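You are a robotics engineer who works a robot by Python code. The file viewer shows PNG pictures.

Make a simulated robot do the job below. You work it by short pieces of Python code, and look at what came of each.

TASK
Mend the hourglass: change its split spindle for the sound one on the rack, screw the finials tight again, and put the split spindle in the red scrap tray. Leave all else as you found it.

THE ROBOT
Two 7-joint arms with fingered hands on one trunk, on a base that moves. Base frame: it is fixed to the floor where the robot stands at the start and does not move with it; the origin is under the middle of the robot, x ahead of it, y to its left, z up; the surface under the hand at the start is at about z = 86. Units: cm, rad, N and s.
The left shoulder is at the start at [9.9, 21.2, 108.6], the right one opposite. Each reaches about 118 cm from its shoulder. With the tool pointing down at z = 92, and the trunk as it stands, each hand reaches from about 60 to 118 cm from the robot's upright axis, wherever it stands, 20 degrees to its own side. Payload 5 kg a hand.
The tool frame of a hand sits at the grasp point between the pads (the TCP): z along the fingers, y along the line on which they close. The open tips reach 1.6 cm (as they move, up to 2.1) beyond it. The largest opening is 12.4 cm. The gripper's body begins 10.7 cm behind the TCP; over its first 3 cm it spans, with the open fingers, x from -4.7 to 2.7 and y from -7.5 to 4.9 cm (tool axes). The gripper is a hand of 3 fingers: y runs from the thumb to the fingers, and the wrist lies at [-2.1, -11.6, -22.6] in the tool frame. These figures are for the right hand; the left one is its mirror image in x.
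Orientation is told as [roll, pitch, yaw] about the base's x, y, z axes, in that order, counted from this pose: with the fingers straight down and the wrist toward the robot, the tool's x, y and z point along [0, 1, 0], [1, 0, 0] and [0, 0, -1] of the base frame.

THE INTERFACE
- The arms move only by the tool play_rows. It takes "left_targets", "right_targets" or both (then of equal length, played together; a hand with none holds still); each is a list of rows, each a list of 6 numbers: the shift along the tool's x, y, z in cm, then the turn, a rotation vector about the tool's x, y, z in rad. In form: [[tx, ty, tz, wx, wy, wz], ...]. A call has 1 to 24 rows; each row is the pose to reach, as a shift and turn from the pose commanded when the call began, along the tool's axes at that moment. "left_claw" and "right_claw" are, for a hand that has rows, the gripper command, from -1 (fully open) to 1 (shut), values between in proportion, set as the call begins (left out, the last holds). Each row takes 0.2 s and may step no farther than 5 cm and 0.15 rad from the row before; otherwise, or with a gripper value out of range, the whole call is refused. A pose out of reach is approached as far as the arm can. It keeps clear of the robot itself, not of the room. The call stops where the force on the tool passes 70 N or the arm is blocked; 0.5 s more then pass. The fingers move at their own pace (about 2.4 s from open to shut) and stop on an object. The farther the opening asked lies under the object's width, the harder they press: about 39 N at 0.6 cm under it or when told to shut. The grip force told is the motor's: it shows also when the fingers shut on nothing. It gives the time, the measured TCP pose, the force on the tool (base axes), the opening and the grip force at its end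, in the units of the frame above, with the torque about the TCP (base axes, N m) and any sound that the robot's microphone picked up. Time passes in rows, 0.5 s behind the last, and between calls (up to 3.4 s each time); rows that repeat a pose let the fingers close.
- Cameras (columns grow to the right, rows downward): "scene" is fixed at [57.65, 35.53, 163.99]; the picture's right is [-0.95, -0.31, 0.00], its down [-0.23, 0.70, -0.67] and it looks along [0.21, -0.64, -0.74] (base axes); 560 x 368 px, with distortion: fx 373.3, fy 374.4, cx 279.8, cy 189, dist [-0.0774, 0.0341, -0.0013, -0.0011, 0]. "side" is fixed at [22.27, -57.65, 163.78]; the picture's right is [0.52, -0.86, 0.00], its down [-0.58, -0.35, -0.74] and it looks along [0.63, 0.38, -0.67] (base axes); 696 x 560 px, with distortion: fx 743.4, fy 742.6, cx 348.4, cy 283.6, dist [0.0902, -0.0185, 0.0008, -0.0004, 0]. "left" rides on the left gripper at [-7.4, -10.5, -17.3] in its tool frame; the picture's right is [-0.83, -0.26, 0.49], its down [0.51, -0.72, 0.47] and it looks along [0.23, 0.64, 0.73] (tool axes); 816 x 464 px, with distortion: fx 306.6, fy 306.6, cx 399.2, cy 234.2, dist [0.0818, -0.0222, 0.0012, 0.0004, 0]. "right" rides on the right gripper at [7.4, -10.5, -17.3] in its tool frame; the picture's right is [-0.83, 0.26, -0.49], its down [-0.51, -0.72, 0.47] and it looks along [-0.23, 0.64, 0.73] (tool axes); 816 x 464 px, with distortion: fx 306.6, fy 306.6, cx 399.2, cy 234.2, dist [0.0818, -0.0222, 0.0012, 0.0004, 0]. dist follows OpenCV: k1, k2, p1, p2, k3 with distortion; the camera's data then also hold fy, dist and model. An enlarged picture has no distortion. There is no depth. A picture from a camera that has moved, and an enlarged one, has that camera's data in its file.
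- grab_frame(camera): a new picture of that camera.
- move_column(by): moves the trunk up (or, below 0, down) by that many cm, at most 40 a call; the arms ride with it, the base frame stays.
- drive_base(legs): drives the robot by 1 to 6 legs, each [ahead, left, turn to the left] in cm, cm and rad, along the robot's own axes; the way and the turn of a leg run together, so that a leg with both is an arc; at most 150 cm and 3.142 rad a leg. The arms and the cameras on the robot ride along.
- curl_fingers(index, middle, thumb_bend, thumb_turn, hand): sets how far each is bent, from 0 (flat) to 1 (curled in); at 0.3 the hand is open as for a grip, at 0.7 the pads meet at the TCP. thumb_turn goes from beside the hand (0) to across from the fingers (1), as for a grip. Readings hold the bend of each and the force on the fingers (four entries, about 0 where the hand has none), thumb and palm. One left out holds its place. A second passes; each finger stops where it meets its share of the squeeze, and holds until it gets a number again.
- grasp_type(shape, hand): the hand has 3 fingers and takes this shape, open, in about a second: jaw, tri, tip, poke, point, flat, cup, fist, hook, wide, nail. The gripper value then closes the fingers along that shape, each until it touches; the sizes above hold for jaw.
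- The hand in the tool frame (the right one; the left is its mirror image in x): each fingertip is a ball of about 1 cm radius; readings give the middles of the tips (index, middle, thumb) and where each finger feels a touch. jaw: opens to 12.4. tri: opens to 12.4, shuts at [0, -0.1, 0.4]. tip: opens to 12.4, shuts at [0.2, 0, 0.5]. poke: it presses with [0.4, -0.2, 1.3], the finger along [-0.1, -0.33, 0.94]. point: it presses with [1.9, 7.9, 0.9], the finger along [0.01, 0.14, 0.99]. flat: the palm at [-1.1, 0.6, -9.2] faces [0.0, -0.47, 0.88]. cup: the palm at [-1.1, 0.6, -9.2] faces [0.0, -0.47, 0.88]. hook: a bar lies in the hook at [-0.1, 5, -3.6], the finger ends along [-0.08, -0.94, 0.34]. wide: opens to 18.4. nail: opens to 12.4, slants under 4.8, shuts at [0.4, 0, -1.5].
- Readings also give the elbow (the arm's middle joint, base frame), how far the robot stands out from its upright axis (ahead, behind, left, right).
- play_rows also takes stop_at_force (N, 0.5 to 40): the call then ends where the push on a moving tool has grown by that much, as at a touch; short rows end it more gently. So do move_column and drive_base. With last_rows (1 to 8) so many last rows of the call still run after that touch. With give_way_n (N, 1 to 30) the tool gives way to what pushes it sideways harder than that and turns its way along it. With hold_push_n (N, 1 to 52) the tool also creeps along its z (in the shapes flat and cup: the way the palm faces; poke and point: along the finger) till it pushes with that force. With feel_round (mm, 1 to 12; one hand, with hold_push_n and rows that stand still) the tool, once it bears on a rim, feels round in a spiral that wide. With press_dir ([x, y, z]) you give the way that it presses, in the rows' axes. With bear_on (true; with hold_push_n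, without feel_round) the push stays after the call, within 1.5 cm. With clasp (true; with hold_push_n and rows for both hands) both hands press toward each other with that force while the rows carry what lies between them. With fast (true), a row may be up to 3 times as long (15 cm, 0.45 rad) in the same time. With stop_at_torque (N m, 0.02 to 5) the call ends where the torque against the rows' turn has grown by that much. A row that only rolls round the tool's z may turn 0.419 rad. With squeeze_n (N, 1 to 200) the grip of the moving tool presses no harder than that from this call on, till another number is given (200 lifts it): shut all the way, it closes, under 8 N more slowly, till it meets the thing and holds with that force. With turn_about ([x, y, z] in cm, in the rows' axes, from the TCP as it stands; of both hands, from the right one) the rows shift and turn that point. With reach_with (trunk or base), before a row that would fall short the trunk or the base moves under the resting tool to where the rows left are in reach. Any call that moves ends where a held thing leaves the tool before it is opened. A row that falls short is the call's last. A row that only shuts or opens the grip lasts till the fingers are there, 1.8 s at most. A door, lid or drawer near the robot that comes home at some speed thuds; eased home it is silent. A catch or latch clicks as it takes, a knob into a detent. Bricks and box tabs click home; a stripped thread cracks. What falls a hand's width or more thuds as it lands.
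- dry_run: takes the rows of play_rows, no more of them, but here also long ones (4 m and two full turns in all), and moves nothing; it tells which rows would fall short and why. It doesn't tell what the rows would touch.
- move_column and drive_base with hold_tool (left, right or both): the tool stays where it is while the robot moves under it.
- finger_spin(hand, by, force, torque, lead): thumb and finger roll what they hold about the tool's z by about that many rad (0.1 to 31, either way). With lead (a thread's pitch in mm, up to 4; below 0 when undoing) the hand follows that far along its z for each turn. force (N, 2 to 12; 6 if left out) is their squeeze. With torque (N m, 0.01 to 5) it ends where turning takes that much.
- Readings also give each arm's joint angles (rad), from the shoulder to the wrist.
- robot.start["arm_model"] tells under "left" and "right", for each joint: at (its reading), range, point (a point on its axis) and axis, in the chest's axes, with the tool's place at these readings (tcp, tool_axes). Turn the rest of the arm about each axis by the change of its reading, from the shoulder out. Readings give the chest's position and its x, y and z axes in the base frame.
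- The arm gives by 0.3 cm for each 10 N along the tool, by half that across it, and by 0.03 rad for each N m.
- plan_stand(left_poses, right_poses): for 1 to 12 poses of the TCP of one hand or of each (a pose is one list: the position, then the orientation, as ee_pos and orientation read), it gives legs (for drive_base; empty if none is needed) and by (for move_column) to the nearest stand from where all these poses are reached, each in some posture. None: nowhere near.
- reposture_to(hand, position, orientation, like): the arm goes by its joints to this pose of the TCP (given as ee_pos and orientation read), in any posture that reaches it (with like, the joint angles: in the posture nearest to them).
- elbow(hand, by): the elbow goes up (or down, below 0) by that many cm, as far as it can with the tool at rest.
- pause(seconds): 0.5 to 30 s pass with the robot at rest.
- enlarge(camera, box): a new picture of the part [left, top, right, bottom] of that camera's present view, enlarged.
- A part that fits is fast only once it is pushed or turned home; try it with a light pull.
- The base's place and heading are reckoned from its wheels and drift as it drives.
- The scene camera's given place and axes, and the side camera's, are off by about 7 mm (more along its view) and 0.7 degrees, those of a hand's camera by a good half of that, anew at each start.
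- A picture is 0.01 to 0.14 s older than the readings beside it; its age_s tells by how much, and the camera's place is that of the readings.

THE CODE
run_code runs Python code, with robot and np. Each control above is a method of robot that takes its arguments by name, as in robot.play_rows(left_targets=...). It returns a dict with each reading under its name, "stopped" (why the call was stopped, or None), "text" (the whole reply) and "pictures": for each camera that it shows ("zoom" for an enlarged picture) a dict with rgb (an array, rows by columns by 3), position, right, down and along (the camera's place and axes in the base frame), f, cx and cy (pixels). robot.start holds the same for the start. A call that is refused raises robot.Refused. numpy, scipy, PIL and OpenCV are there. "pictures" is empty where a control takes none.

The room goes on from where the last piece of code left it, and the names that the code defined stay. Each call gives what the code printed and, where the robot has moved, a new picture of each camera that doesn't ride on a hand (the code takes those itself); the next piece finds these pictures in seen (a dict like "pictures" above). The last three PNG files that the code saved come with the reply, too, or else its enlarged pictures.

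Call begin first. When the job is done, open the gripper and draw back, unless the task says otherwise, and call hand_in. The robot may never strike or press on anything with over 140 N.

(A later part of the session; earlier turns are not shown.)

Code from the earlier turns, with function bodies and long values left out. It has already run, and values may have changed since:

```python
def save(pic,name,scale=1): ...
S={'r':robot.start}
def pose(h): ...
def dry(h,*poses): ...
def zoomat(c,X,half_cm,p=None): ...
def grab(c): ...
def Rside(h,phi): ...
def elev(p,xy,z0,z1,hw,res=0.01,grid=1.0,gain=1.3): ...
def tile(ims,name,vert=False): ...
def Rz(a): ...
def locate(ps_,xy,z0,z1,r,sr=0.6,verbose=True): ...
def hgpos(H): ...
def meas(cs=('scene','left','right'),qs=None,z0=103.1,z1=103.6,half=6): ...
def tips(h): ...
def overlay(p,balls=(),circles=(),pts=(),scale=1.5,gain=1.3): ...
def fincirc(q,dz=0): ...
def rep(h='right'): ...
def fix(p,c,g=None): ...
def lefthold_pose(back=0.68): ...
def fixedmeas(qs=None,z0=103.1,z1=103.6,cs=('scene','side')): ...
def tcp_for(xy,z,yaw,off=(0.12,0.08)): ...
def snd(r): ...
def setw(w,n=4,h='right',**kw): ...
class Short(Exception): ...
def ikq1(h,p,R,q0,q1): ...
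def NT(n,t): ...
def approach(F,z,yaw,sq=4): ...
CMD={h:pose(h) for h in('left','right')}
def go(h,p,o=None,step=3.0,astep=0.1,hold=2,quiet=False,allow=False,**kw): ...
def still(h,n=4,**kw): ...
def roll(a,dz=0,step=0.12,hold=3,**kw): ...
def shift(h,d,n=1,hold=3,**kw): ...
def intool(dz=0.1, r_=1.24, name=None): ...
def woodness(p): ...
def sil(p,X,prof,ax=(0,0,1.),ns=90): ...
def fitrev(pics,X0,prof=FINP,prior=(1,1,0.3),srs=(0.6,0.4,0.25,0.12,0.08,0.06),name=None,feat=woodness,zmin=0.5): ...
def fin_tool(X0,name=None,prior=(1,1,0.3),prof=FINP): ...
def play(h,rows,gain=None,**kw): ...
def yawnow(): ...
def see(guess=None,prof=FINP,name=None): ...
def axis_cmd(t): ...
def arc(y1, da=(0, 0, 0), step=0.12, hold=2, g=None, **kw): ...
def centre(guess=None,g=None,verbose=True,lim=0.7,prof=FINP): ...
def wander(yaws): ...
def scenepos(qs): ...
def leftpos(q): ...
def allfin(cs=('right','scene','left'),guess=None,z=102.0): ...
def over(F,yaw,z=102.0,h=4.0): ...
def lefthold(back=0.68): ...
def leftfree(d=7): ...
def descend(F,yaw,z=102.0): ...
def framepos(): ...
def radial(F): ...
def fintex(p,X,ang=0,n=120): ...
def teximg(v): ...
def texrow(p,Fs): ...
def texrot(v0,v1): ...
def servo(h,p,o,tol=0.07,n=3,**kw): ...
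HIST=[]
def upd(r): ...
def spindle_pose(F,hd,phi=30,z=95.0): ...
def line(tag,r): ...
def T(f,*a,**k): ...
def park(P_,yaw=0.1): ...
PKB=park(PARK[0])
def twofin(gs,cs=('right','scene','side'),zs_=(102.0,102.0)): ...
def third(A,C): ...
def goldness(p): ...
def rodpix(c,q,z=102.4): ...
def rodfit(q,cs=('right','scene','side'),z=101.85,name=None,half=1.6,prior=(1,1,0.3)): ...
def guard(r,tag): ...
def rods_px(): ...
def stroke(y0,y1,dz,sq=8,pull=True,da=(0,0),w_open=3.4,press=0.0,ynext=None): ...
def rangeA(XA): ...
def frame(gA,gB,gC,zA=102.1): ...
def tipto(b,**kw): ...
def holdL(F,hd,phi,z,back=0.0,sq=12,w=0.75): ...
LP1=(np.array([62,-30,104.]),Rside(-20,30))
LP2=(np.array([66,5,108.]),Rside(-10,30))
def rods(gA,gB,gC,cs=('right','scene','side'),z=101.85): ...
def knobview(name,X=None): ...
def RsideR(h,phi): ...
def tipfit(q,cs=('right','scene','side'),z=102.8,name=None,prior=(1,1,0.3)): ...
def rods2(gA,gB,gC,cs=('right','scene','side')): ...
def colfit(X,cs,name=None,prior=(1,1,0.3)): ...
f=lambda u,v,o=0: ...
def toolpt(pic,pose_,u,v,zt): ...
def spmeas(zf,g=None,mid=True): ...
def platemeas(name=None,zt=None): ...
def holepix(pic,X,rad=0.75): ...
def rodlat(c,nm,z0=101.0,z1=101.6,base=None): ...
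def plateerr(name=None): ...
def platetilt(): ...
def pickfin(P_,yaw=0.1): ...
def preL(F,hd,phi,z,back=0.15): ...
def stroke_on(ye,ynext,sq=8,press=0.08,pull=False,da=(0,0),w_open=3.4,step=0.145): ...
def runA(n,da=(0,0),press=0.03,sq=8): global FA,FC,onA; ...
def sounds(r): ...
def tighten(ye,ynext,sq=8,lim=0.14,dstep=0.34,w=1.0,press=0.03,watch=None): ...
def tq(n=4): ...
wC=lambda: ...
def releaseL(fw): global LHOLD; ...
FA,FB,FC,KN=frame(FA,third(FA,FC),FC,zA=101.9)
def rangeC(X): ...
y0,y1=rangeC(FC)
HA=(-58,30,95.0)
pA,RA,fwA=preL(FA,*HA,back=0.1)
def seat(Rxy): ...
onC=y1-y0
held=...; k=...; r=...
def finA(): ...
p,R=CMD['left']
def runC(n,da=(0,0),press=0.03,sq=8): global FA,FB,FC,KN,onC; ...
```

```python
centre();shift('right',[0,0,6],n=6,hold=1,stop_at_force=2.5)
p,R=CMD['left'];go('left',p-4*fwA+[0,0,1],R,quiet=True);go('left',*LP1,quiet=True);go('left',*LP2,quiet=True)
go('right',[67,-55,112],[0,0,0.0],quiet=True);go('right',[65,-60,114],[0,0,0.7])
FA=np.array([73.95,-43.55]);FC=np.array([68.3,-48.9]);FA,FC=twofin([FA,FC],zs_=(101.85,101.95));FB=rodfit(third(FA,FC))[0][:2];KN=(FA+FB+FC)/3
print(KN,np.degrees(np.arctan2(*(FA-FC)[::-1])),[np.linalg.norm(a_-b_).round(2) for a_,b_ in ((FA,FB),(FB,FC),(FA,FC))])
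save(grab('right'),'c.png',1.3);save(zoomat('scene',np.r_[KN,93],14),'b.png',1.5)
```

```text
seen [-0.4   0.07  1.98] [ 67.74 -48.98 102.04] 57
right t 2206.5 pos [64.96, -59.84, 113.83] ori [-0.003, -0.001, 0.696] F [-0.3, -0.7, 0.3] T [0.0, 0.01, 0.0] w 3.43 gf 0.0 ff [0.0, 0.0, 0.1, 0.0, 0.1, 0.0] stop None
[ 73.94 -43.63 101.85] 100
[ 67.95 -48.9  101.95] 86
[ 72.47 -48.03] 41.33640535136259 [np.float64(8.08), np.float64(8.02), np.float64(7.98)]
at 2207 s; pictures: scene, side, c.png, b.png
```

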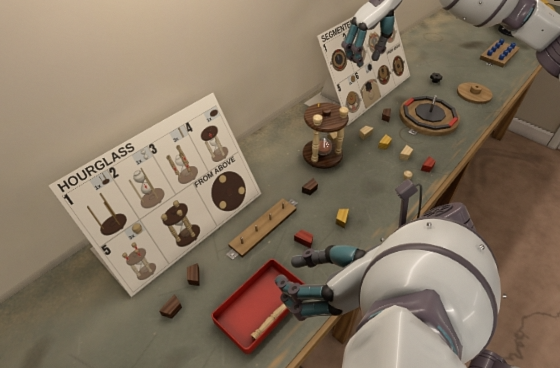

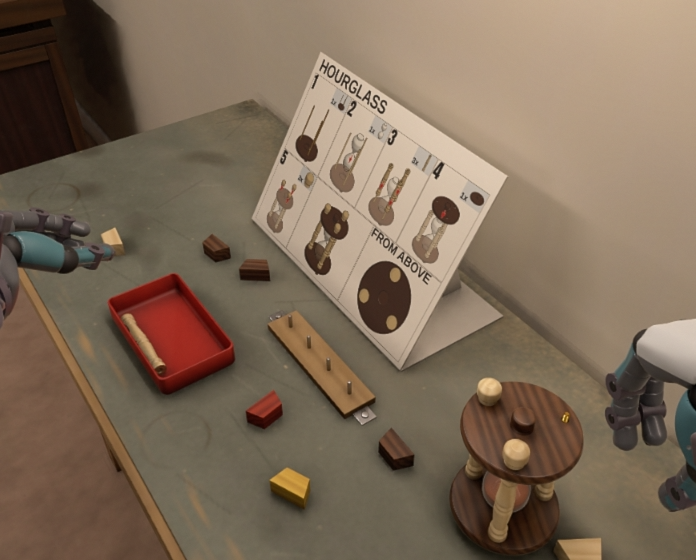

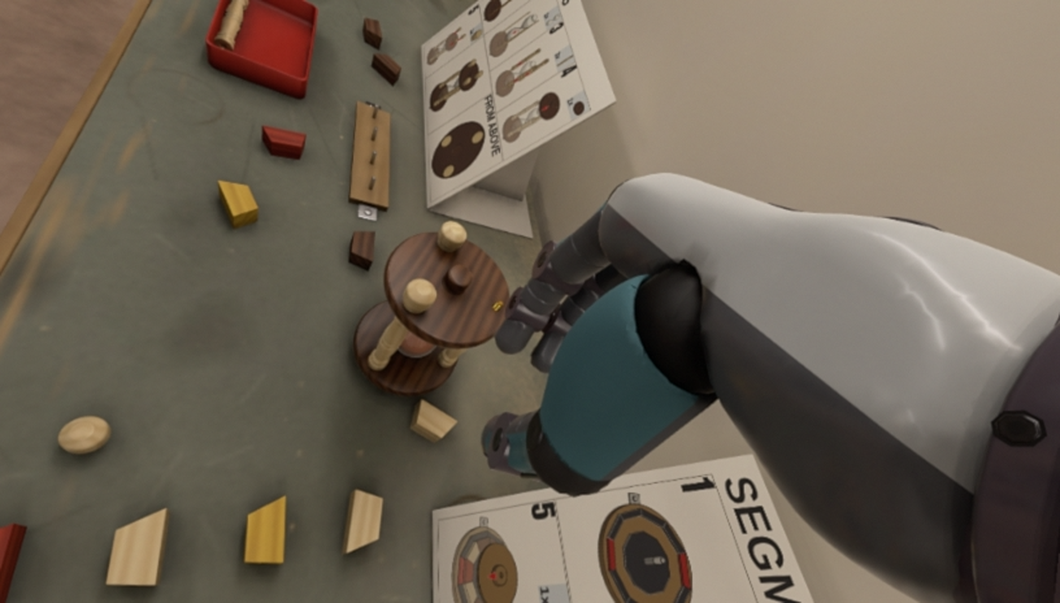

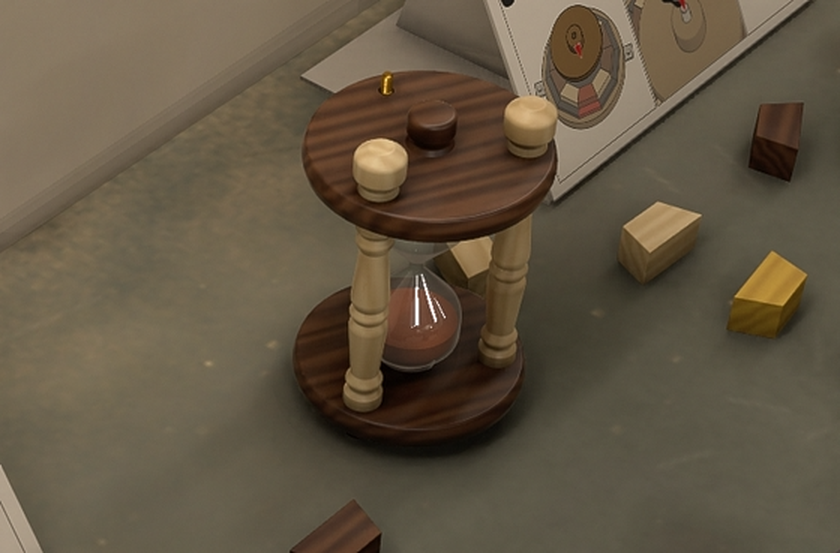

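```python
go('left',*LP1,quiet=True)
upd(robot.grasp_type(shape='poke',hand='left'));CMD['left']=pose('left')
tp0=np.array(S['r']['left_fingertips'][0]);print(S['r']['left_fingertips'],S['r']['left_gripper_width'])
Sx=KN+8.3*np.array([np.cos(np.radians(195)),np.sin(np.radians(195))]);Ex=np.array([72.5,-50.9])
for hd,ph in ((-20,45),(-20,38),(-30,45),(-10,42)):
    R_=Rside(hd,ph);print(hd,ph);dry('left',(np.r_[Sx,95]-R_@tp0-[3,0,0],R_),(np.r_[Sx,87.9]-R_@tp0,R_),(np.r_[Ex,87.9]-R_@tp0,R_))
```

```text
[[-0.42, 0.7, 0.59], [1.33, -0.42, -5.16], [-1.56, -0.21, -4.44]] 0.0
-20 45
every row is in reach
left fingertips at the last pose, as now bent (base frame): [[72.8, -50.7, 87.6], [67.5, -50.0, 90.5], [69.9, -50.6, 92.0]]
-20 38
every row is in reach
left fingertips at the last pose, as now bent (base frame): [[72.8, -50.7, 87.6], [67.2, -49.9, 89.8], [69.4, -50.5, 91.7]]
-30 45
every row is in reach
left fingertips at the last pose, as now bent (base frame): [[72.8, -50.7, 87.6], [67.7, -49.1, 90.5], [70.0, -50.2, 92.0]]
-10 42
left hand would fall short: row 1, 2 (row 1: joint 2, 6 at its end (1 is at the shoulder); short by 1.2 cm and 0.017 rad; another posture of the arm reaches the last pose; with reach_with the robot looks for a place from which the rows are in reach)
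left fingertips at the last pose, as now bent (base frame): [[72.8, -50.7, 87.6], [67.3, -50.9, 90.2], [69.7, -51.1, 91.9]]
at 2211 s; pictures: scene, side
```

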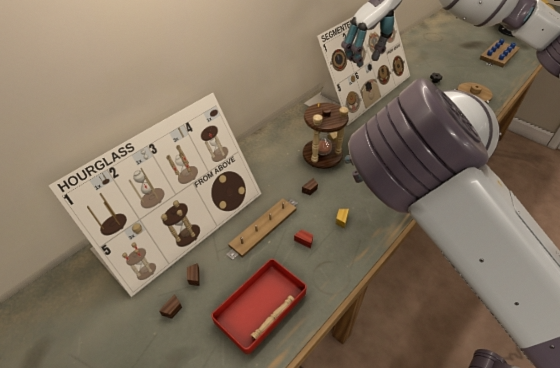

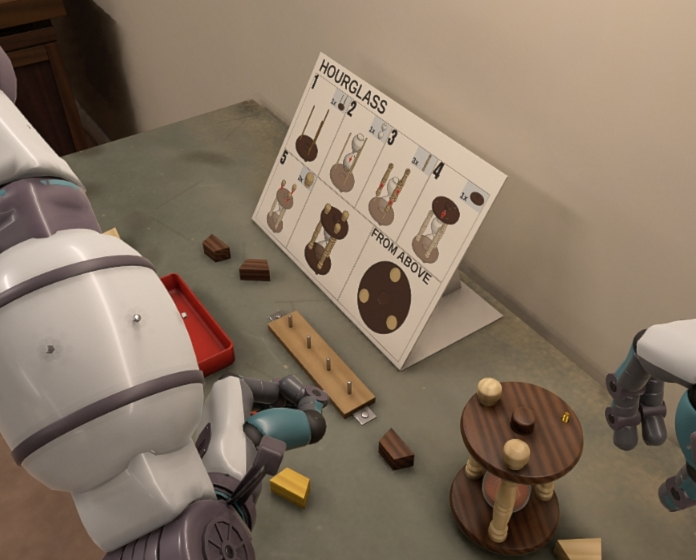

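```python
go('right',[70,-60,119],[0,0,0.7],quiet=True)
still('left',4);print(S['r']['left_fingertips'])
RP_=Rside(-20,44)
tipto(np.r_[Sx[0]-4,Sx[1]+4,97],step=2.5);tipto(np.r_[Sx-[1.2,0.3],91],step=1.5,stop_at_force=3)
tipto(np.r_[Sx,87.95],step=0.6,stop_at_force=3);print(tips('left'),S['r']['left_joint angles'],S['r']['left_elbow'])
def frame2(gA,gC,cs=('right','scene','side'),zB=None):
    A,C=[fitrev([zoomat(c,np.r_[q,103.2],3) for c in cs],np.r_[q,101.9])[0][:2] for q in (gA,gC)]
    B=third(A,C);K=(A+B+C)/3;print('frame',K,'hd %.1f'%np.degrees(np.arctan2(*(A-C)[::-1])),'AC %.2f'%np.linalg.norm(A-C));return A,B,C,K
FA,FB,FC,KN=frame2(FA,FC,('right','scene'))
save(zoomat('scene',np.r_[KN,93],14),'b.png',1.5);save(grab('left'),'c.png')
```

```text
[[-0.43, 0.09, 0.39], [1.23, -0.37, -5.7], [-0.94, -0.47, -4.92]]
left t 2216.2 pos [60.14, -45.73, 96.72] ori [-0.804, 0.0, 1.226] F [0.9, -0.3, -0.4] T [0.0, 0.02, -0.04] w 0.0 gf 0.1 ff [0.0, 0.0, 0.0, 0.0, 0.0, 0.1] stop None
left t 2219.9 pos [62.86, -50.37, 90.81] ori [-0.804, 0.0, 1.226] F [0.5, -0.3, 1.0] T [0.0, 0.03, -0.02] w 0.0 gf 0.1 ff [0.0, 0.0, 0.1, 0.0, 0.1, 0.0] stop None
left t 2221.9 pos [64.0, -50.01, 87.97] ori [-0.804, 0.0, 1.226] F [-0.3, -0.7, -0.2] T [0.02, -0.03, -0.01] w 0.0 gf 0.0 ff [0.1, 0.1, 0.0, 0.0, 0.1, 0.0] stop None
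[[ 64.58 -50.12  88.01]
 [ 59.21 -48.68  91.04]
 [ 61.12 -49.48  92.06]] [2.211, -0.309, -1.827, 1.276, -2.187, 2.005, 0.155] [52.46, -12.79, 112.31]
frame [ 72.45 -47.92] hd 41.4 AC 7.99
at 2222 s; pictures: scene, side, b.png, c.png
```

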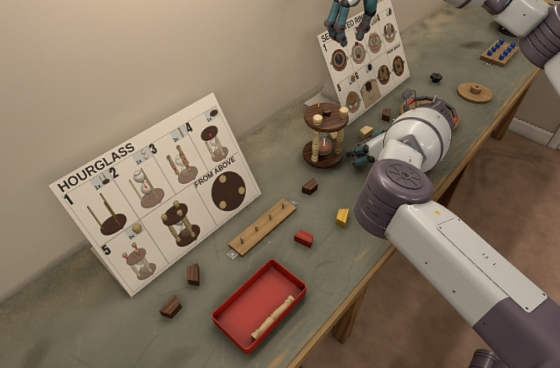

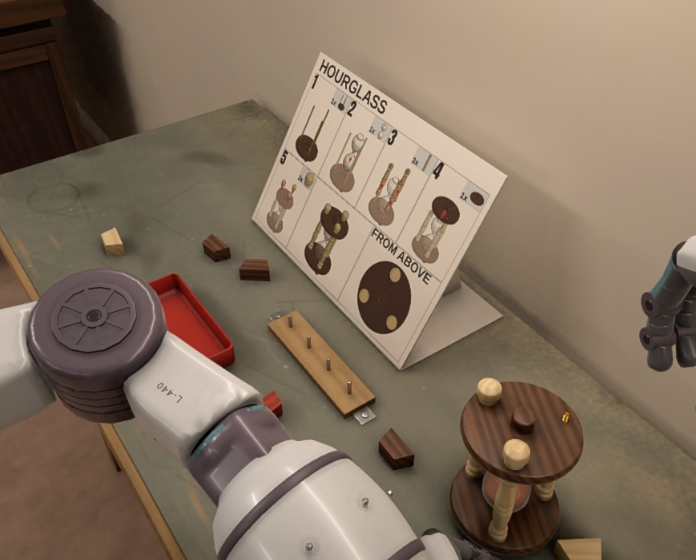

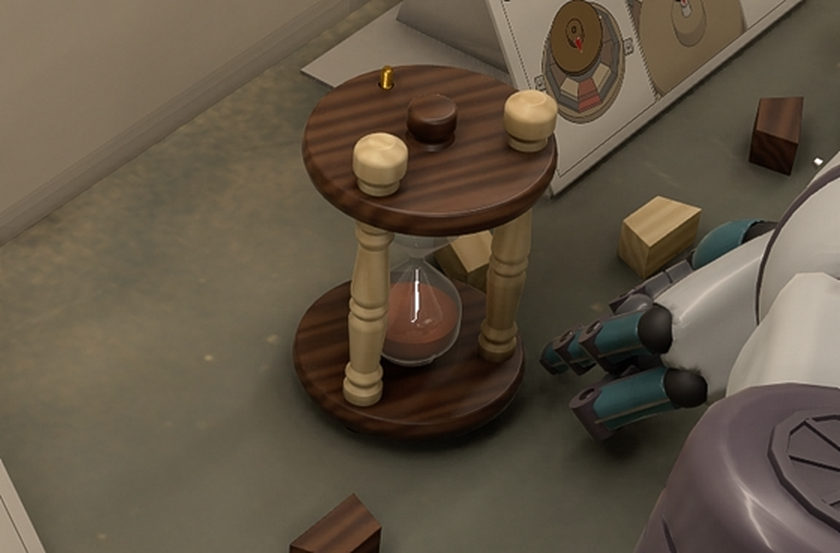

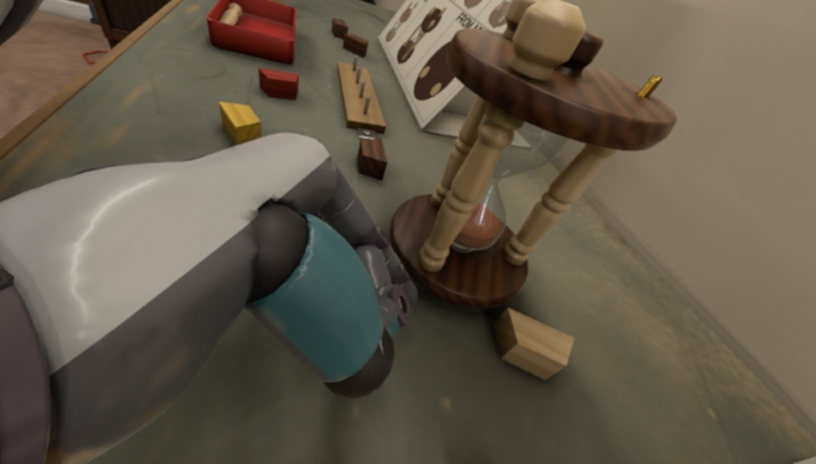

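```python
def pushto(xy,gK,gdh):
    global FA,FB,FC,KN
    r=tipto(np.r_[xy,87.9],step=0.2,stop_at_force=6,allow=True,quiet=True);print(r['stopped'],r.get('left_mean force'),tips('left')[0],r['left_finger forces'])
    Q=Rz(np.radians(gdh))[:2,:2];g=lambda F:KN+gK+Q@(F-KN)
    FA,FB,FC,KN=frame2(g(FA),g(FC),('right','scene'));d=tips('left')[0][:2]-KN;print('contact',np.linalg.norm(d).round(2),np.degrees(np.arctan2(d[1],d[0]))%360)
pushto([67.4,-50.3],[1.6,0.25],3)
pushto([69.3,-50.6],[1.7,0.35],4)
save(zoomat('scene',np.r_[KN,93],14),'b.png',1.5);save(grab('left'),'c.png')
```

```text
None [-0.83, -0.06, 0.01] [ 67.58 -49.93  87.64] [1.2, 0.0, 0.0, 0.1, 0.1, 0.1]
frame [ 74.28 -47.36] hd 46.9 AC 7.98
contact 7.18 200.98331489901494
None [-0.41, -0.48, 0.28] [ 69.36 -50.62  87.84] [0.0, 0.1, 0.0, 0.0, 0.0, 0.0]
frame [ 75.83 -46.74] hd 51.7 AC 7.97
contact 7.55 210.89270131735904
at 2229 s; pictures: scene, side, b.png, c.png
```

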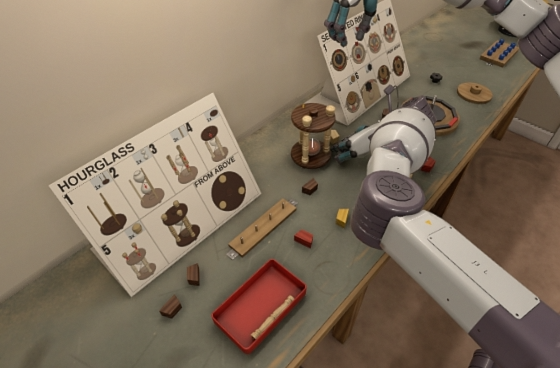

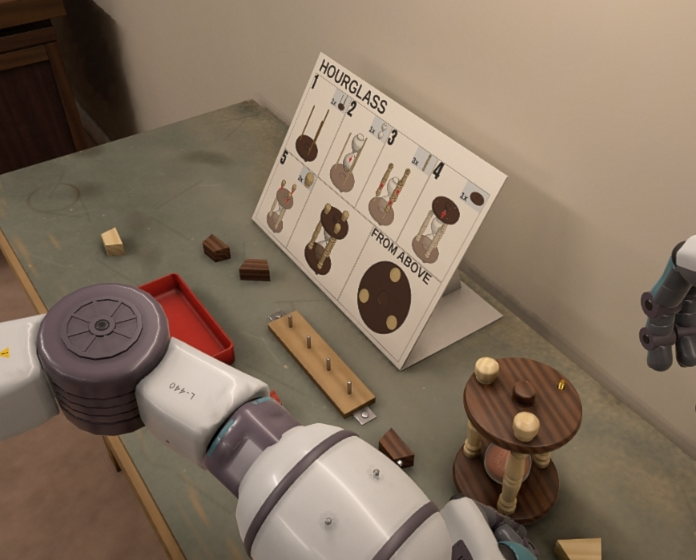

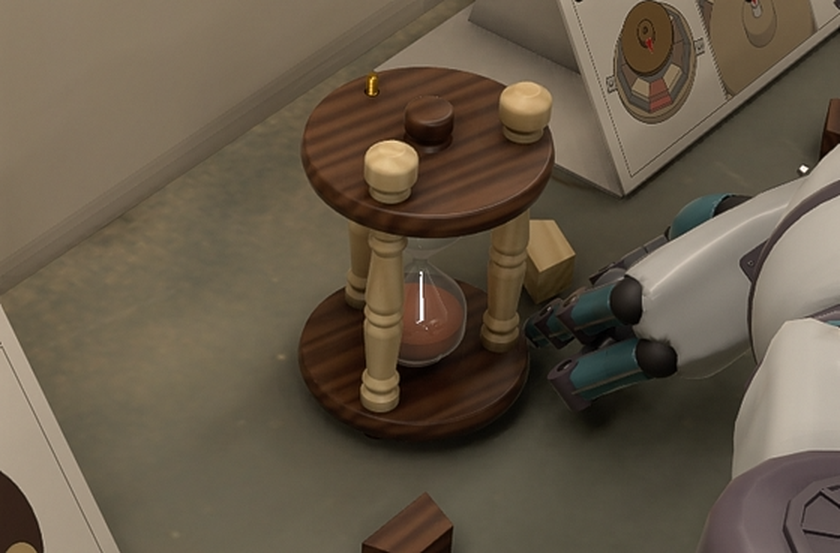

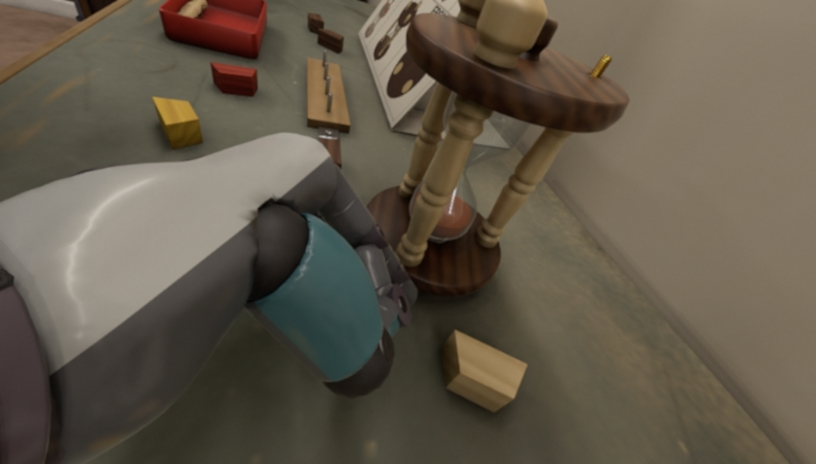

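```python
tipto([68.6,-50.7,87.95],step=0.5,quiet=True);tipto([68.0,-47.9,87.95],step=0.6,stop_at_force=3,quiet=True)
pushto([70.1,-48.9],[1.0,0.1],5)
pushto([71.35,-49.6],[1.0,0.2],5)
save(zoomat('scene',np.r_[KN,93],14),'b.png',1.5);save(grab('left'),'c.png')
```

```text
None [-1.51, -0.64, -0.43] [ 70.18 -48.87  87.71] [0.5, 0.0, 0.0, 0.1, 0.1, 0.0]
frame [ 77.21 -46.61] hd 58.9 AC 7.99
contact 7.39 197.81374740888606
None [-1.07, -0.26, -0.36] [ 71.17 -49.32  87.77] [1.3, 0.0, 0.0, 0.0, 0.0, 0.1]
frame [ 77.93 -46.47] hd 63.3 AC 7.99
contact 7.34 202.85846652391888
at 2237 s; pictures: scene, side, b.png, c.png
```

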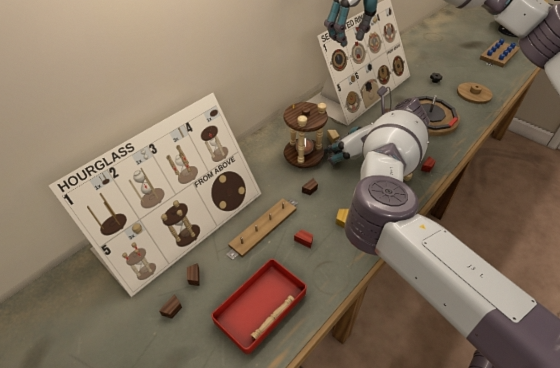

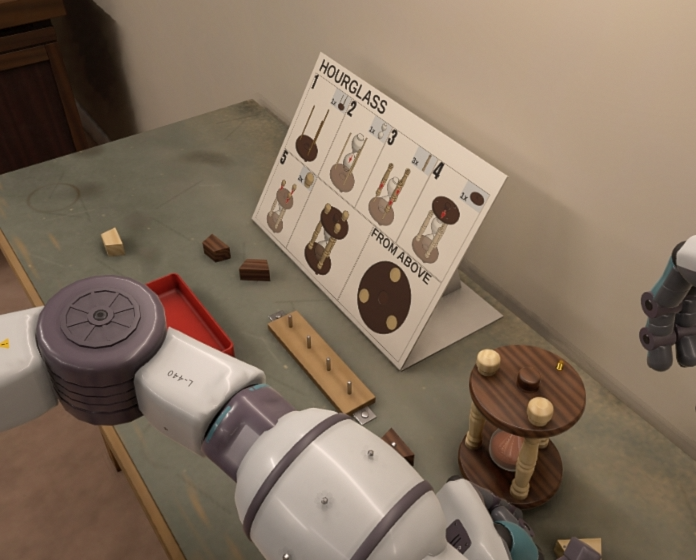

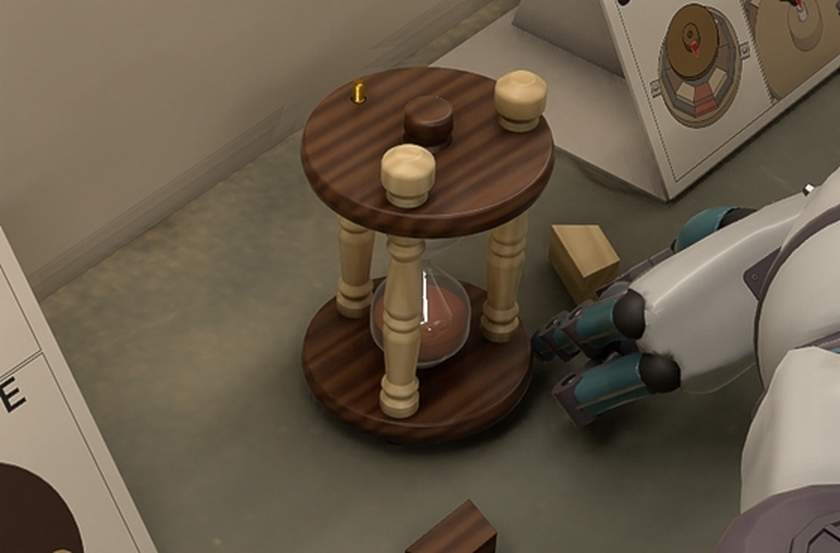

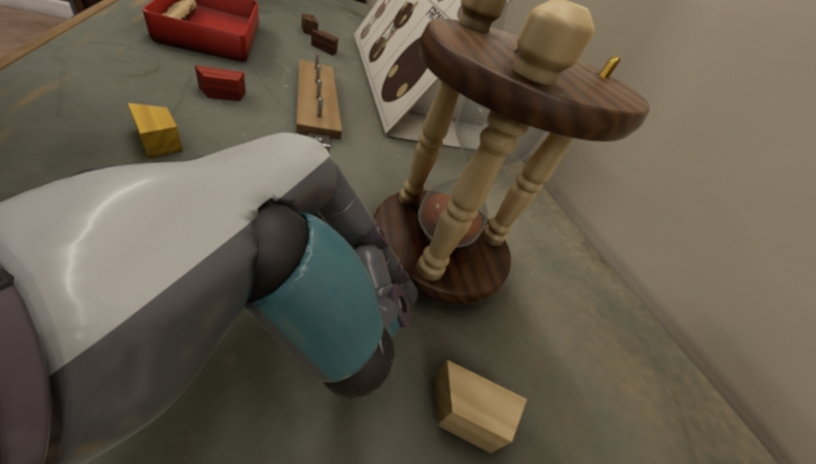

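```python
p,R=CMD['left']
go('left',p+np.array([-1.2,0.3,0.5]),R,step=0.6,quiet=True)
go('left',p-R[:,2]*9+[0,2,2],R,step=2,quiet=True)
go('left',[65,-33,100],Rside(-35,35),step=2.5,quiet=True)
upd(robot.grasp_type(shape='jaw',hand='left'));CMD['left']=pose('left')
setw(2.9,8,'left')
go('left',[70,-31,99],Rside(-50,30),quiet=True)
pA,RA,fwA=preL(FA,*HA,back=0.05)
XL=locate([zoomat(c,np.r_[FA,96],4) for c in ('left','scene')],FA,95.3,96.0,0.95,sr=0.6);print(XL,FA)
holdL((XL+FA)/2,*HA,back=0.05,sq=10);LHOLD=True;print(S['r'].get('left_touch'))
y0,y1=rangeC(FC);print(y0,y1)
go('right',[72,-54,114],[0,0,0.0],quiet=True);go('right',over(FC,y1,101.95,6),[0,0,y1],quiet=True)
descend(FC,y1,101.95)
onC-=0.3
save(grab('left'),'c.png')
```

```text
left servo err [ 0.19 -0.12 -0.02] [-1.049, -0.001, 0.559] [-0.07, 0.33, -0.43]
[ 77.57 -41.73] off [-0.08  0.06] r [0.96 0.96] q [3.44 8.76] res [ 0. -0.]
[ 77.57 -41.73] [ 77.67 -41.86]
left servo err [0.06 0.04 0.02] [-1.049, -0.001, 0.559] [-0.17, -0.35, -0.4]
L 1.3 [1.8, 1.7, 0.1, 0.1, 3.2, 0.0] [0.26, -0.03, 0.54]
L 1.45 [3.8, 3.0, 0.0, 0.1, 6.2, 0.0] [0.39, -0.86, 0.42]
[[-0.69, 0.78, 0.11], [1.46, 0.9, 0.57], [0.11, -0.88, 0.17]]
-1.7 -0.4694268961654555
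 seen [-0.06  0.11  4.28] [ 73.97 -49.08 101.93] 49
 seen [0.05 0.25 1.85] [ 73.92 -48.97 102.12] 65
at 2268 s; pictures: scene, side, c.png
```

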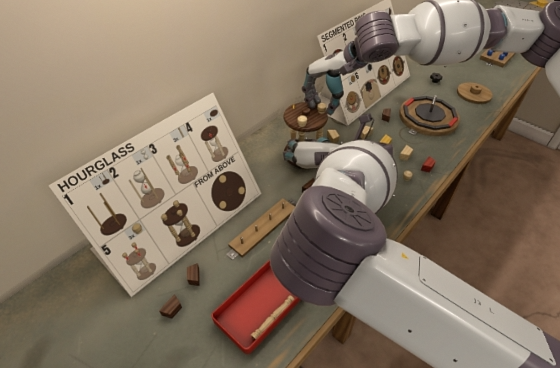

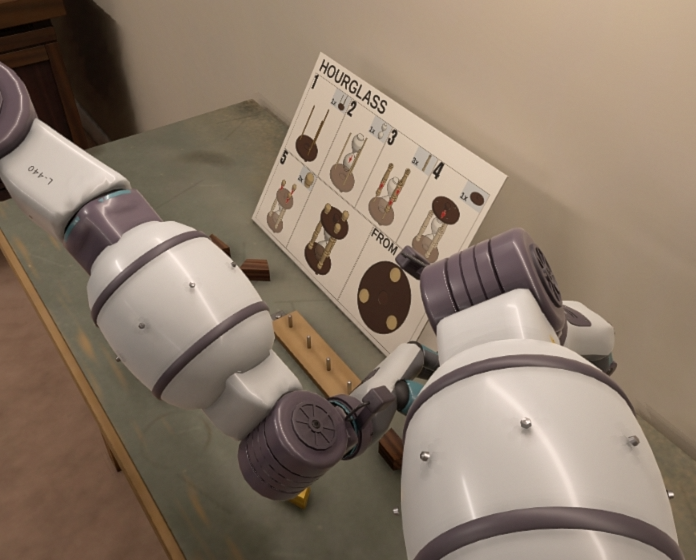

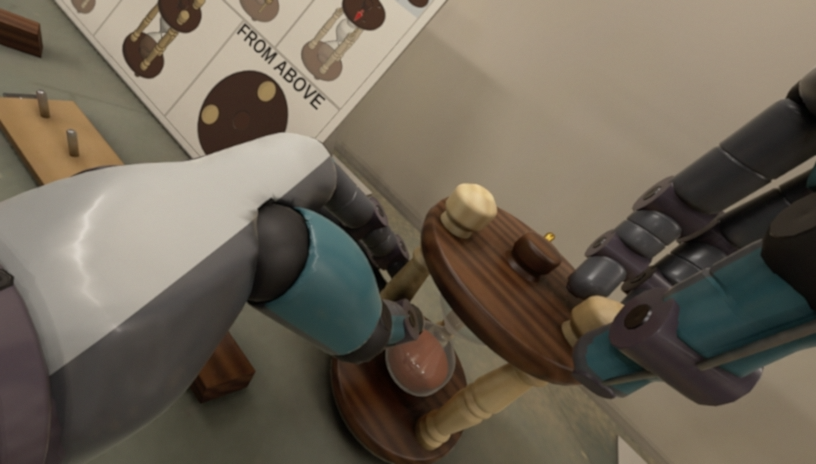

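```python
runC(3,press=0.0)
print(S['r'].get('left_touch'),S['r']['left_finger forces'])
tile([elev(zoomat(c,np.r_[FC,103.5],3),FC,101,106,2.0,res=0.01,grid=0.5) for c in ('left','scene')],'b.png')
```

```text
X [ 73.77 -48.95 102.06] F0 [0.38, 0.09, -0.03] F1 [-1.42, 1.58, 0.43] tz 0.04 L 1.31 [-0.17, -2.58, 0.03] 
  on 21.7 A [ 77.56 -41.76 102.06] K [ 77.76 -46.53] hd 61
X [ 73.94 -49.02 102.05] F0 [-0.09, 0.14, 0.33] F1 [-0.29, 0.61, 0.23] tz 0.02 L 1.22 [0.01, -0.74, 0.63] 
  on 22.9 A [ 77.6  -41.69 102.06] K [ 77.85 -46.44] hd 64
X [ 73.93 -48.78 102.  ] F0 [-0.76, 0.02, 0.1] F1 [-1.51, -0.08, 0.61] tz 0.01 L 1.26 [0.16, 0.01, -0.15] 
  on 24.1 A [ 77.54 -41.68 102.06] K [ 77.81 -46.3 ] hd 63
[[-0.55, 0.71, 0.16], [1.55, 0.85, 0.5], [0.09, -0.98, 0.23]] [3.5, 3.0, 0.0, 0.0, 6.7, 0.1]
at 2297 s; pictures: scene, side, b.png
```

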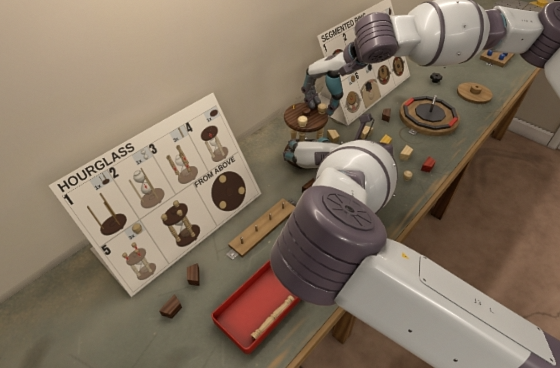

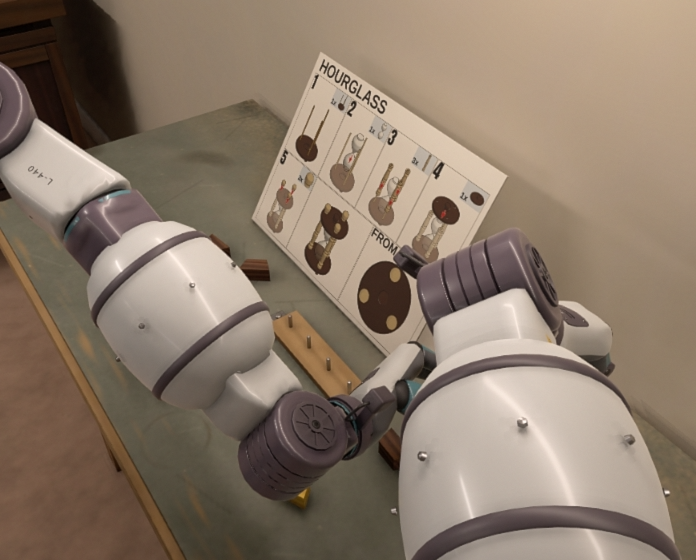

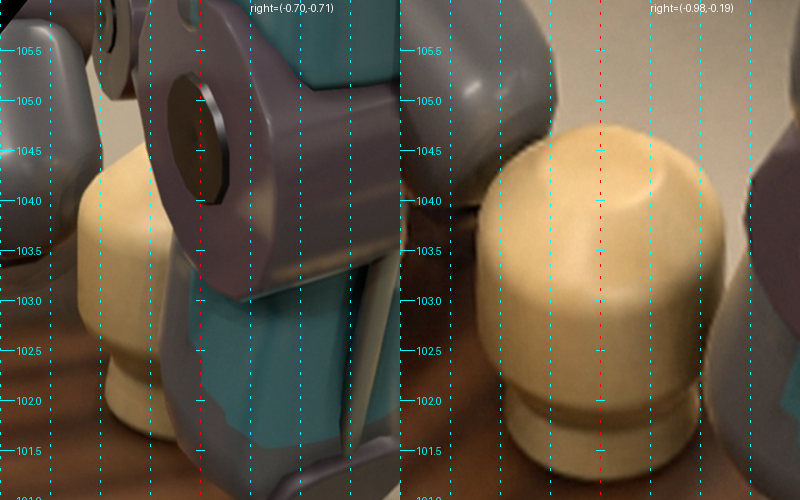

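```python
for k in range(3):
    t,X,m=see();y0,y1=rangeC(X)
    a_,T_=tighten(y0,y1,sq=8 if k==0 else 10,lim=0.112,dstep=0.41 if k==0 else 0.31,w=0.9,press=0.0);onC+=a_;print('on',onC)
    if max(T_)>0.095: break
print(finA(),see())
```

```text
X [ 73.84 -48.78 101.85] grip 1.4 2.1 3.2 [0.13, 0.14, 0.16] t0 0.04
  y -0.89 (-0.887) T 0.028 [-0.45, 0.26, -0.51] [3.2, 3.3, 6.5] L [-0.34, -0.7, 0.17] 0.0 1.25  
  y -1.29 (-1.295) T 0.013 [-1.78, 0.02, 0.63] [4.1, 5.2, 8.0] L [0.34, -0.45, 0.23] 0.0 1.28  
  y -1.70 (-1.697) T 0.017 [-1.06, 0.4, -0.01] [4.2, 5.3, 7.8] L [0.19, -0.68, 0.46] 0.02 1.28  
on 25.338071260667963
X [ 73.69 -48.75 101.95] grip 4.9 2.6 6.8 [0.28, -0.09, -0.15] t0 0.01
  y -0.80 (-0.794) T 0.015 [-1.41, 0.69, 0.2] [4.9, 2.9, 7.5] L [0.03, -1.17, 0.26] 0.01 1.43  
  y -1.10 (-1.093) T 0.017 [-0.2, 0.95, -0.44] [6.0, 2.1, 7.5] L [-0.29, -0.23, -0.07] -0.03 1.23  
  y -1.40 (-1.400) T 0.055 [-0.38, 1.06, -0.19] [7.5, 3.4, 9.7] L [-0.55, -0.6, 0.07] -0.01 1.09  
  y -1.70 (-1.697) T 0.018 [-1.22, 0.88, 0.01] [8.0, 5.6, 10.2] L [-0.18, -1.72, 0.23] 0.0 1.28  
on 26.543243155012494
X [ 73.48 -48.78 101.87] grip 5.1 2.5 5.8 [0.33, -0.2, 0.05] t0 -0.02
  y -0.81 (-0.810) T 0.035 [-1.73, 1.54, 0.49] [6.4, 2.1, 9.6] L [-0.19, -1.78, -0.35] -0.02 1.28  
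  y -1.11 (-1.108) T 0.090 [-1.72, 2.13, 0.39] [7.9, 1.8, 10.2] L [0.25, -2.45, 0.12] 0.02 1.27  
  y -1.40 (-1.400) T 0.107 [-2.3, 2.35, 1.49] [8.0, 1.9, 10.7] L [0.37, -3.55, 0.31] -0.01 1.3  
  y -1.70 (-1.696) T 0.165 [-2.38, 3.32, 1.05] [7.8, 2.8, 11.3] L [0.82, -4.36, 1.03] -0.01 1.3  
on 27.730127898783238
[ 77.48 -41.55 102.05] (array([ 0.13, -0.12,  1.91]), array([ 73.22, -48.44, 101.96]), 64)
at 2350 s; pictures: scene, side, 3551_zoom.png, 3553_zoom.png, 3555_zoom.png
```

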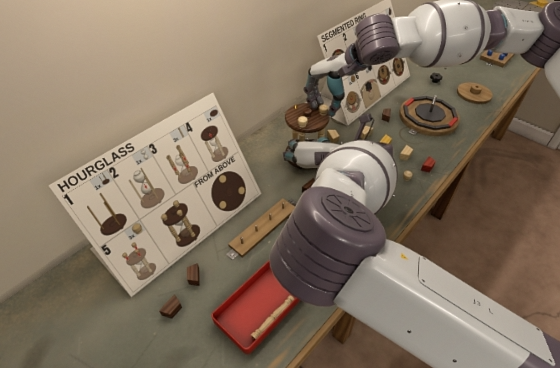

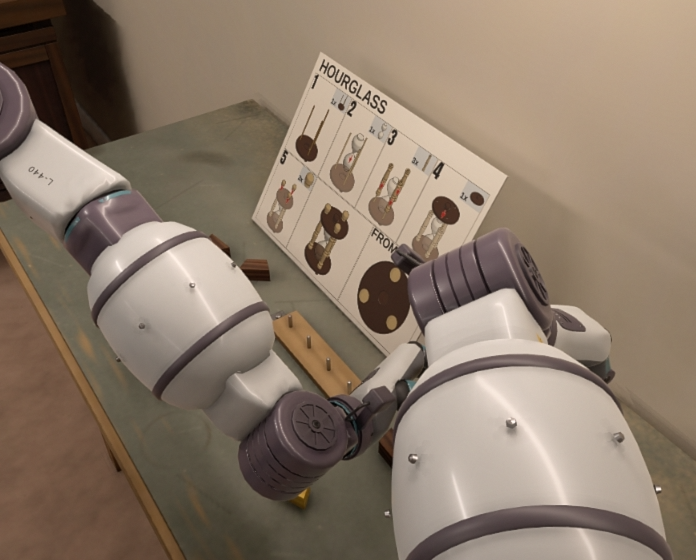

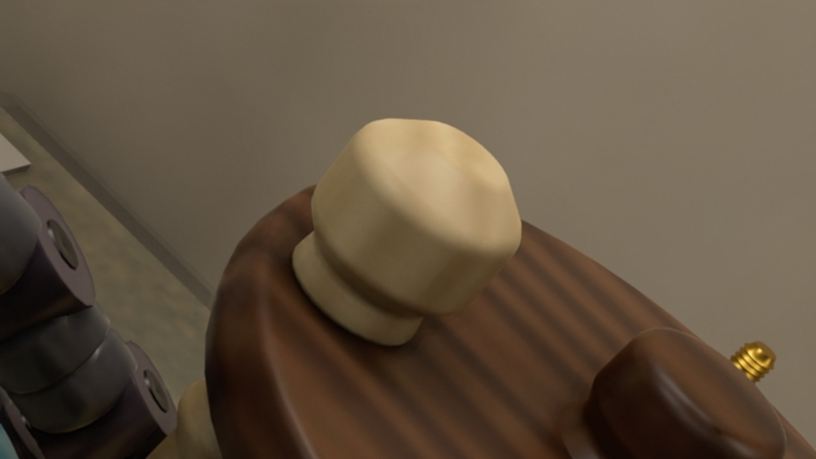

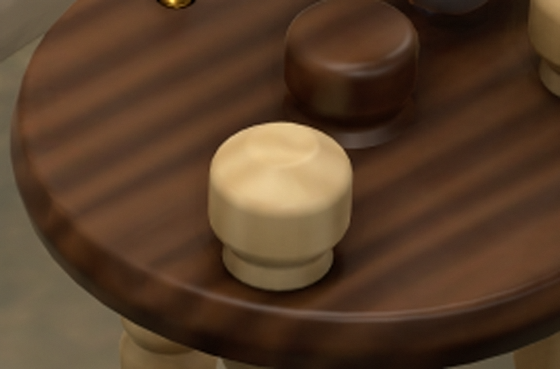

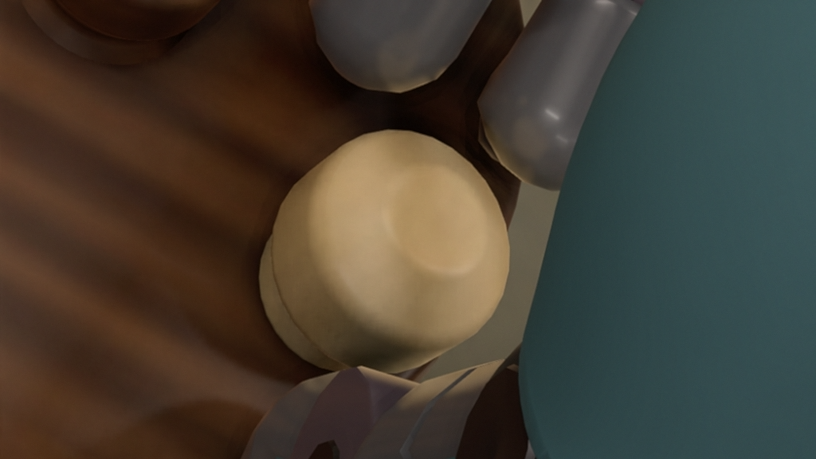

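```python
keys=set()
for h in HIST: keys|=set(h.keys())
print(sorted(k for k in keys if not k.startswith(('left_','right_'))))
import re
for h in HIST:
    m=[l for l in h['text'].split('\n') if re.search('crack|thud|click|sound|heard|microph',l)]
    if m: print(h['clock'],m)
centre();shift('right',[0,0,6],n=6,hold=1,stop_at_force=2.5)
releaseL(fwA)
go('right',[70,-54,112],[0,0,0.0],quiet=True);go('right',[68,-58,114],[0,0,0.7],quiet=True)
FA,FB,FC,KN=frame2(FA,np.array([73.4,-48.5]));FB=rodfit(FB)[0][:2];print(FB)
pickfin(PKB)
def rangeB(X):
    d=KN-np.array(X[:2]);kd=np.arctan2(d[1],d[0])%(2*np.pi);return kd-2.42,kd-1.08
y0,y1=rangeB(FB);print(y0,y1)
go('right',over(FB,0.5,102.85,6),[0,0,0.5],step=2)
print(see(name='a.png'),S['r']['right_joint angles'])
save(grab('right'),'c.png')
```

```text
['chest axes', 'chest position', 'clock', "left joints allow a turn about the tool's z of", "right joints allow a turn about the tool's z of", 'robot x, y, heading', 'stands out', 'stopped', 'stopped in row 1 (left hand)', 'stopped in row 3 (left hand)', 'text', 'trunk travel left (down, up)']
 seen [ 0.13 -0.12  1.91] [ 73.22 -48.44 101.96] 64
L open [0.0, 0.1, 0.0, 0.0, 0.0, 0.1] [0.04, -0.22, 0.08]
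left t 2363.9 pos [65.95, 4.79, 108.06] ori [-1.047, 0.005, 1.397] F [0.9, 1.5, 0.1] T [0.0, 0.0, -0.02] w 2.93 gf 0.0 ff [0.0, 0.1, 0.1, 0.0, 0.0, 0.1] stop None
frame [ 77.44 -46.12] hd 59.6 AC 8.00
[ 81.4  -48.54]
 seen [0.04 0.17 4.42] [ 46.72 -46.72  86.18] 52
 seen [0.22 0.19 1.79] [ 46.74 -46.6   86.13] 65
grip e [-0.03 -0.1   0.03] z 88.01 yaw 0.099 mF [0.06, -0.22, -0.08] Tz -0.02 w 1.93 ff [3.4, 1.3, 4.9] | L [0.05, 0.15, 0.1] 2.93 
(array([-0.08,  0.32,  1.94]), array([ 46.76, -46.64,  87.77]), 40)
right t 2383.1 pos [46.41, -46.51, 109.87] ori [-0.003, 0.002, 0.099] F [-0.5, 0.0, -0.9] T [0.05, -0.04, 0.01] w 2.0 gf 7.9 ff [4.2, 2.0, 0.1, 0.0, 6.1, 0.0] stop None
0.17308124485622134 1.5130812448562212
right t 2387.4 pos [81.11, -48.83, 110.92] ori [0.003, -0.006, 0.504] F [0.1, 0.1, 0.4] T [0.0, 0.0, -0.03] w 1.94 gf 7.8 ff [3.5, 2.2, 0.0, 0.1, 5.8, 0.1] stop None
(array([-0.01,  0.23,  1.92]), array([ 81.32, -48.72, 109.  ]), 32) [2.293, 0.7, -1.295, 1.199, 1.717, -1.312, -0.286]
at 2387 s; pictures: scene, side, a.png, c.png
```

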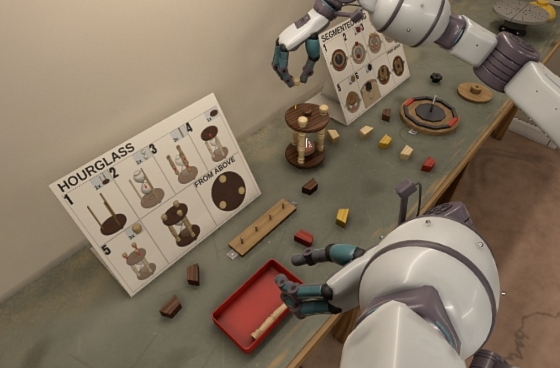

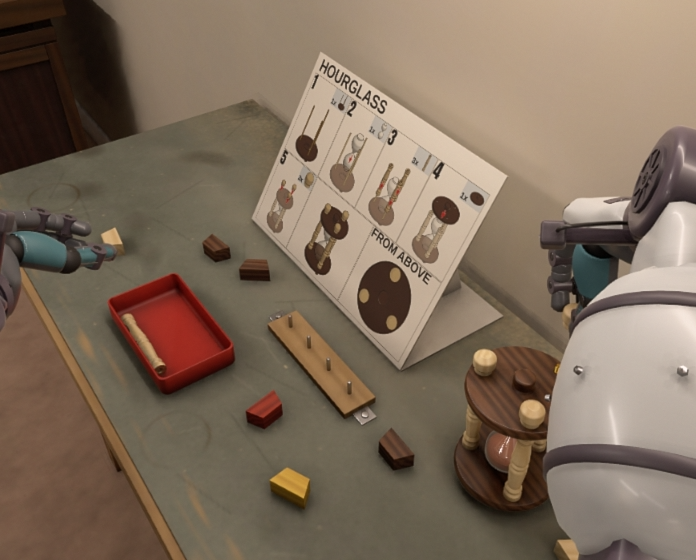

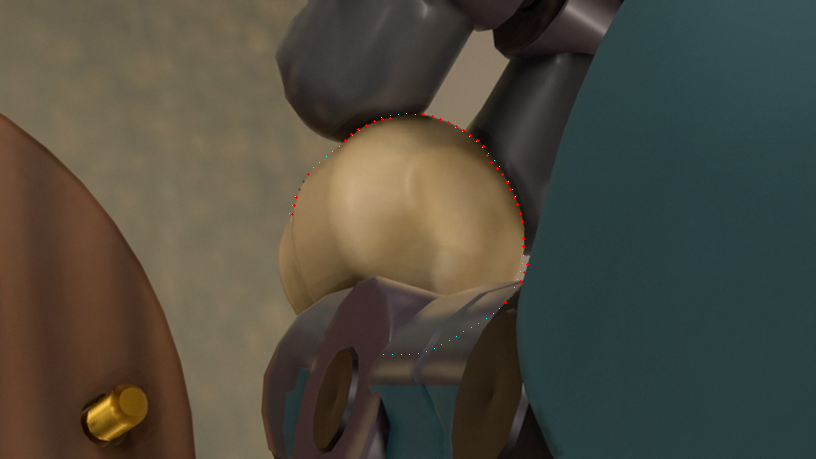

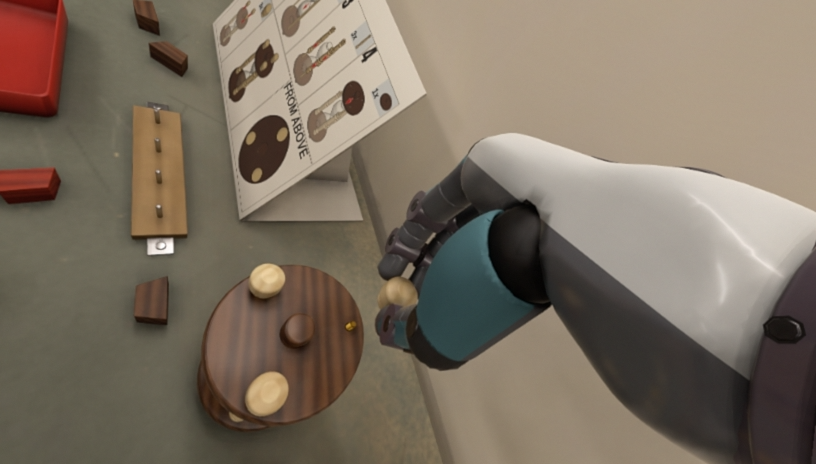

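```python
go('left',*LP1,quiet=True);go('left',[70,-31,99],Rside(-50,30),quiet=True)
pA,RA,fwA=preL(FA,*HA,back=0.1)
XL=locate([zoomat(c,np.r_[FA,96],4) for c in ('left','scene')],FA,95.3,96.0,0.95,sr=0.6);print(XL,FA)
holdL((XL+FA)/2,*HA,back=0.1,sq=9);LHOLD=True;print(S['r'].get('left_touch'))
go('right',over(FB,0.5,102.85,2.2),[0,0,0.5],step=1.5,hold=3)
t,X,n=see(name='a.png');print(t,X,n)
Rr=rodfit(FB,cs=('right',),prior=(1,1,0.02));print(Rr)
tile([elev(zoomat(c,np.r_[FB,104.5],4),FB,101,108,2.2,res=0.01,grid=0.5) for c in ('left','scene','right')],'b.png')
```

```text
left servo err [0.09 0.01 0.11] [-1.048, -0.003, 0.559] [-0.05, -0.08, 0.21]
[ 77.3  -41.32] off [-0.09  0.13] r [0.96 1.03] q [2.8  3.05] res [ 0. -0.]
[ 77.3  -41.32] [ 77.48 -41.5 ]
left servo err [-0.06 -0.03  0.09] [-1.048, -0.003, 0.559] [0.0, 0.08, -0.17]
L 1.62 [1.3, 0.8, 0.0, 0.0, 3.3, 0.0] [-0.61, -0.35, 0.19]
L 1.49 [4.1, 2.3, 0.1, 0.0, 7.4, 0.0] [-1.12, -0.92, -0.25]
[[-0.81, 0.93, 0.24], [1.4, 0.92, 0.68], [-0.07, -0.94, 0.3]]
right t 2407.5 pos [81.41, -48.5, 107.02] ori [0.003, -0.006, 0.504] F [-0.2, -0.1, 0.3] T [0.0, 0.01, -0.02] w 1.54 gf 5.5 ff [4.8, 1.8, 0.0, 0.0, 5.4, 0.0] stop None
[-0.12  0.05  1.94] [ 81.52 -48.57 105.08] 32
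(array([ 81.34, -48.53, 101.85]), 45)
at 2408 s; pictures: scene, side, a.png, b.png
```

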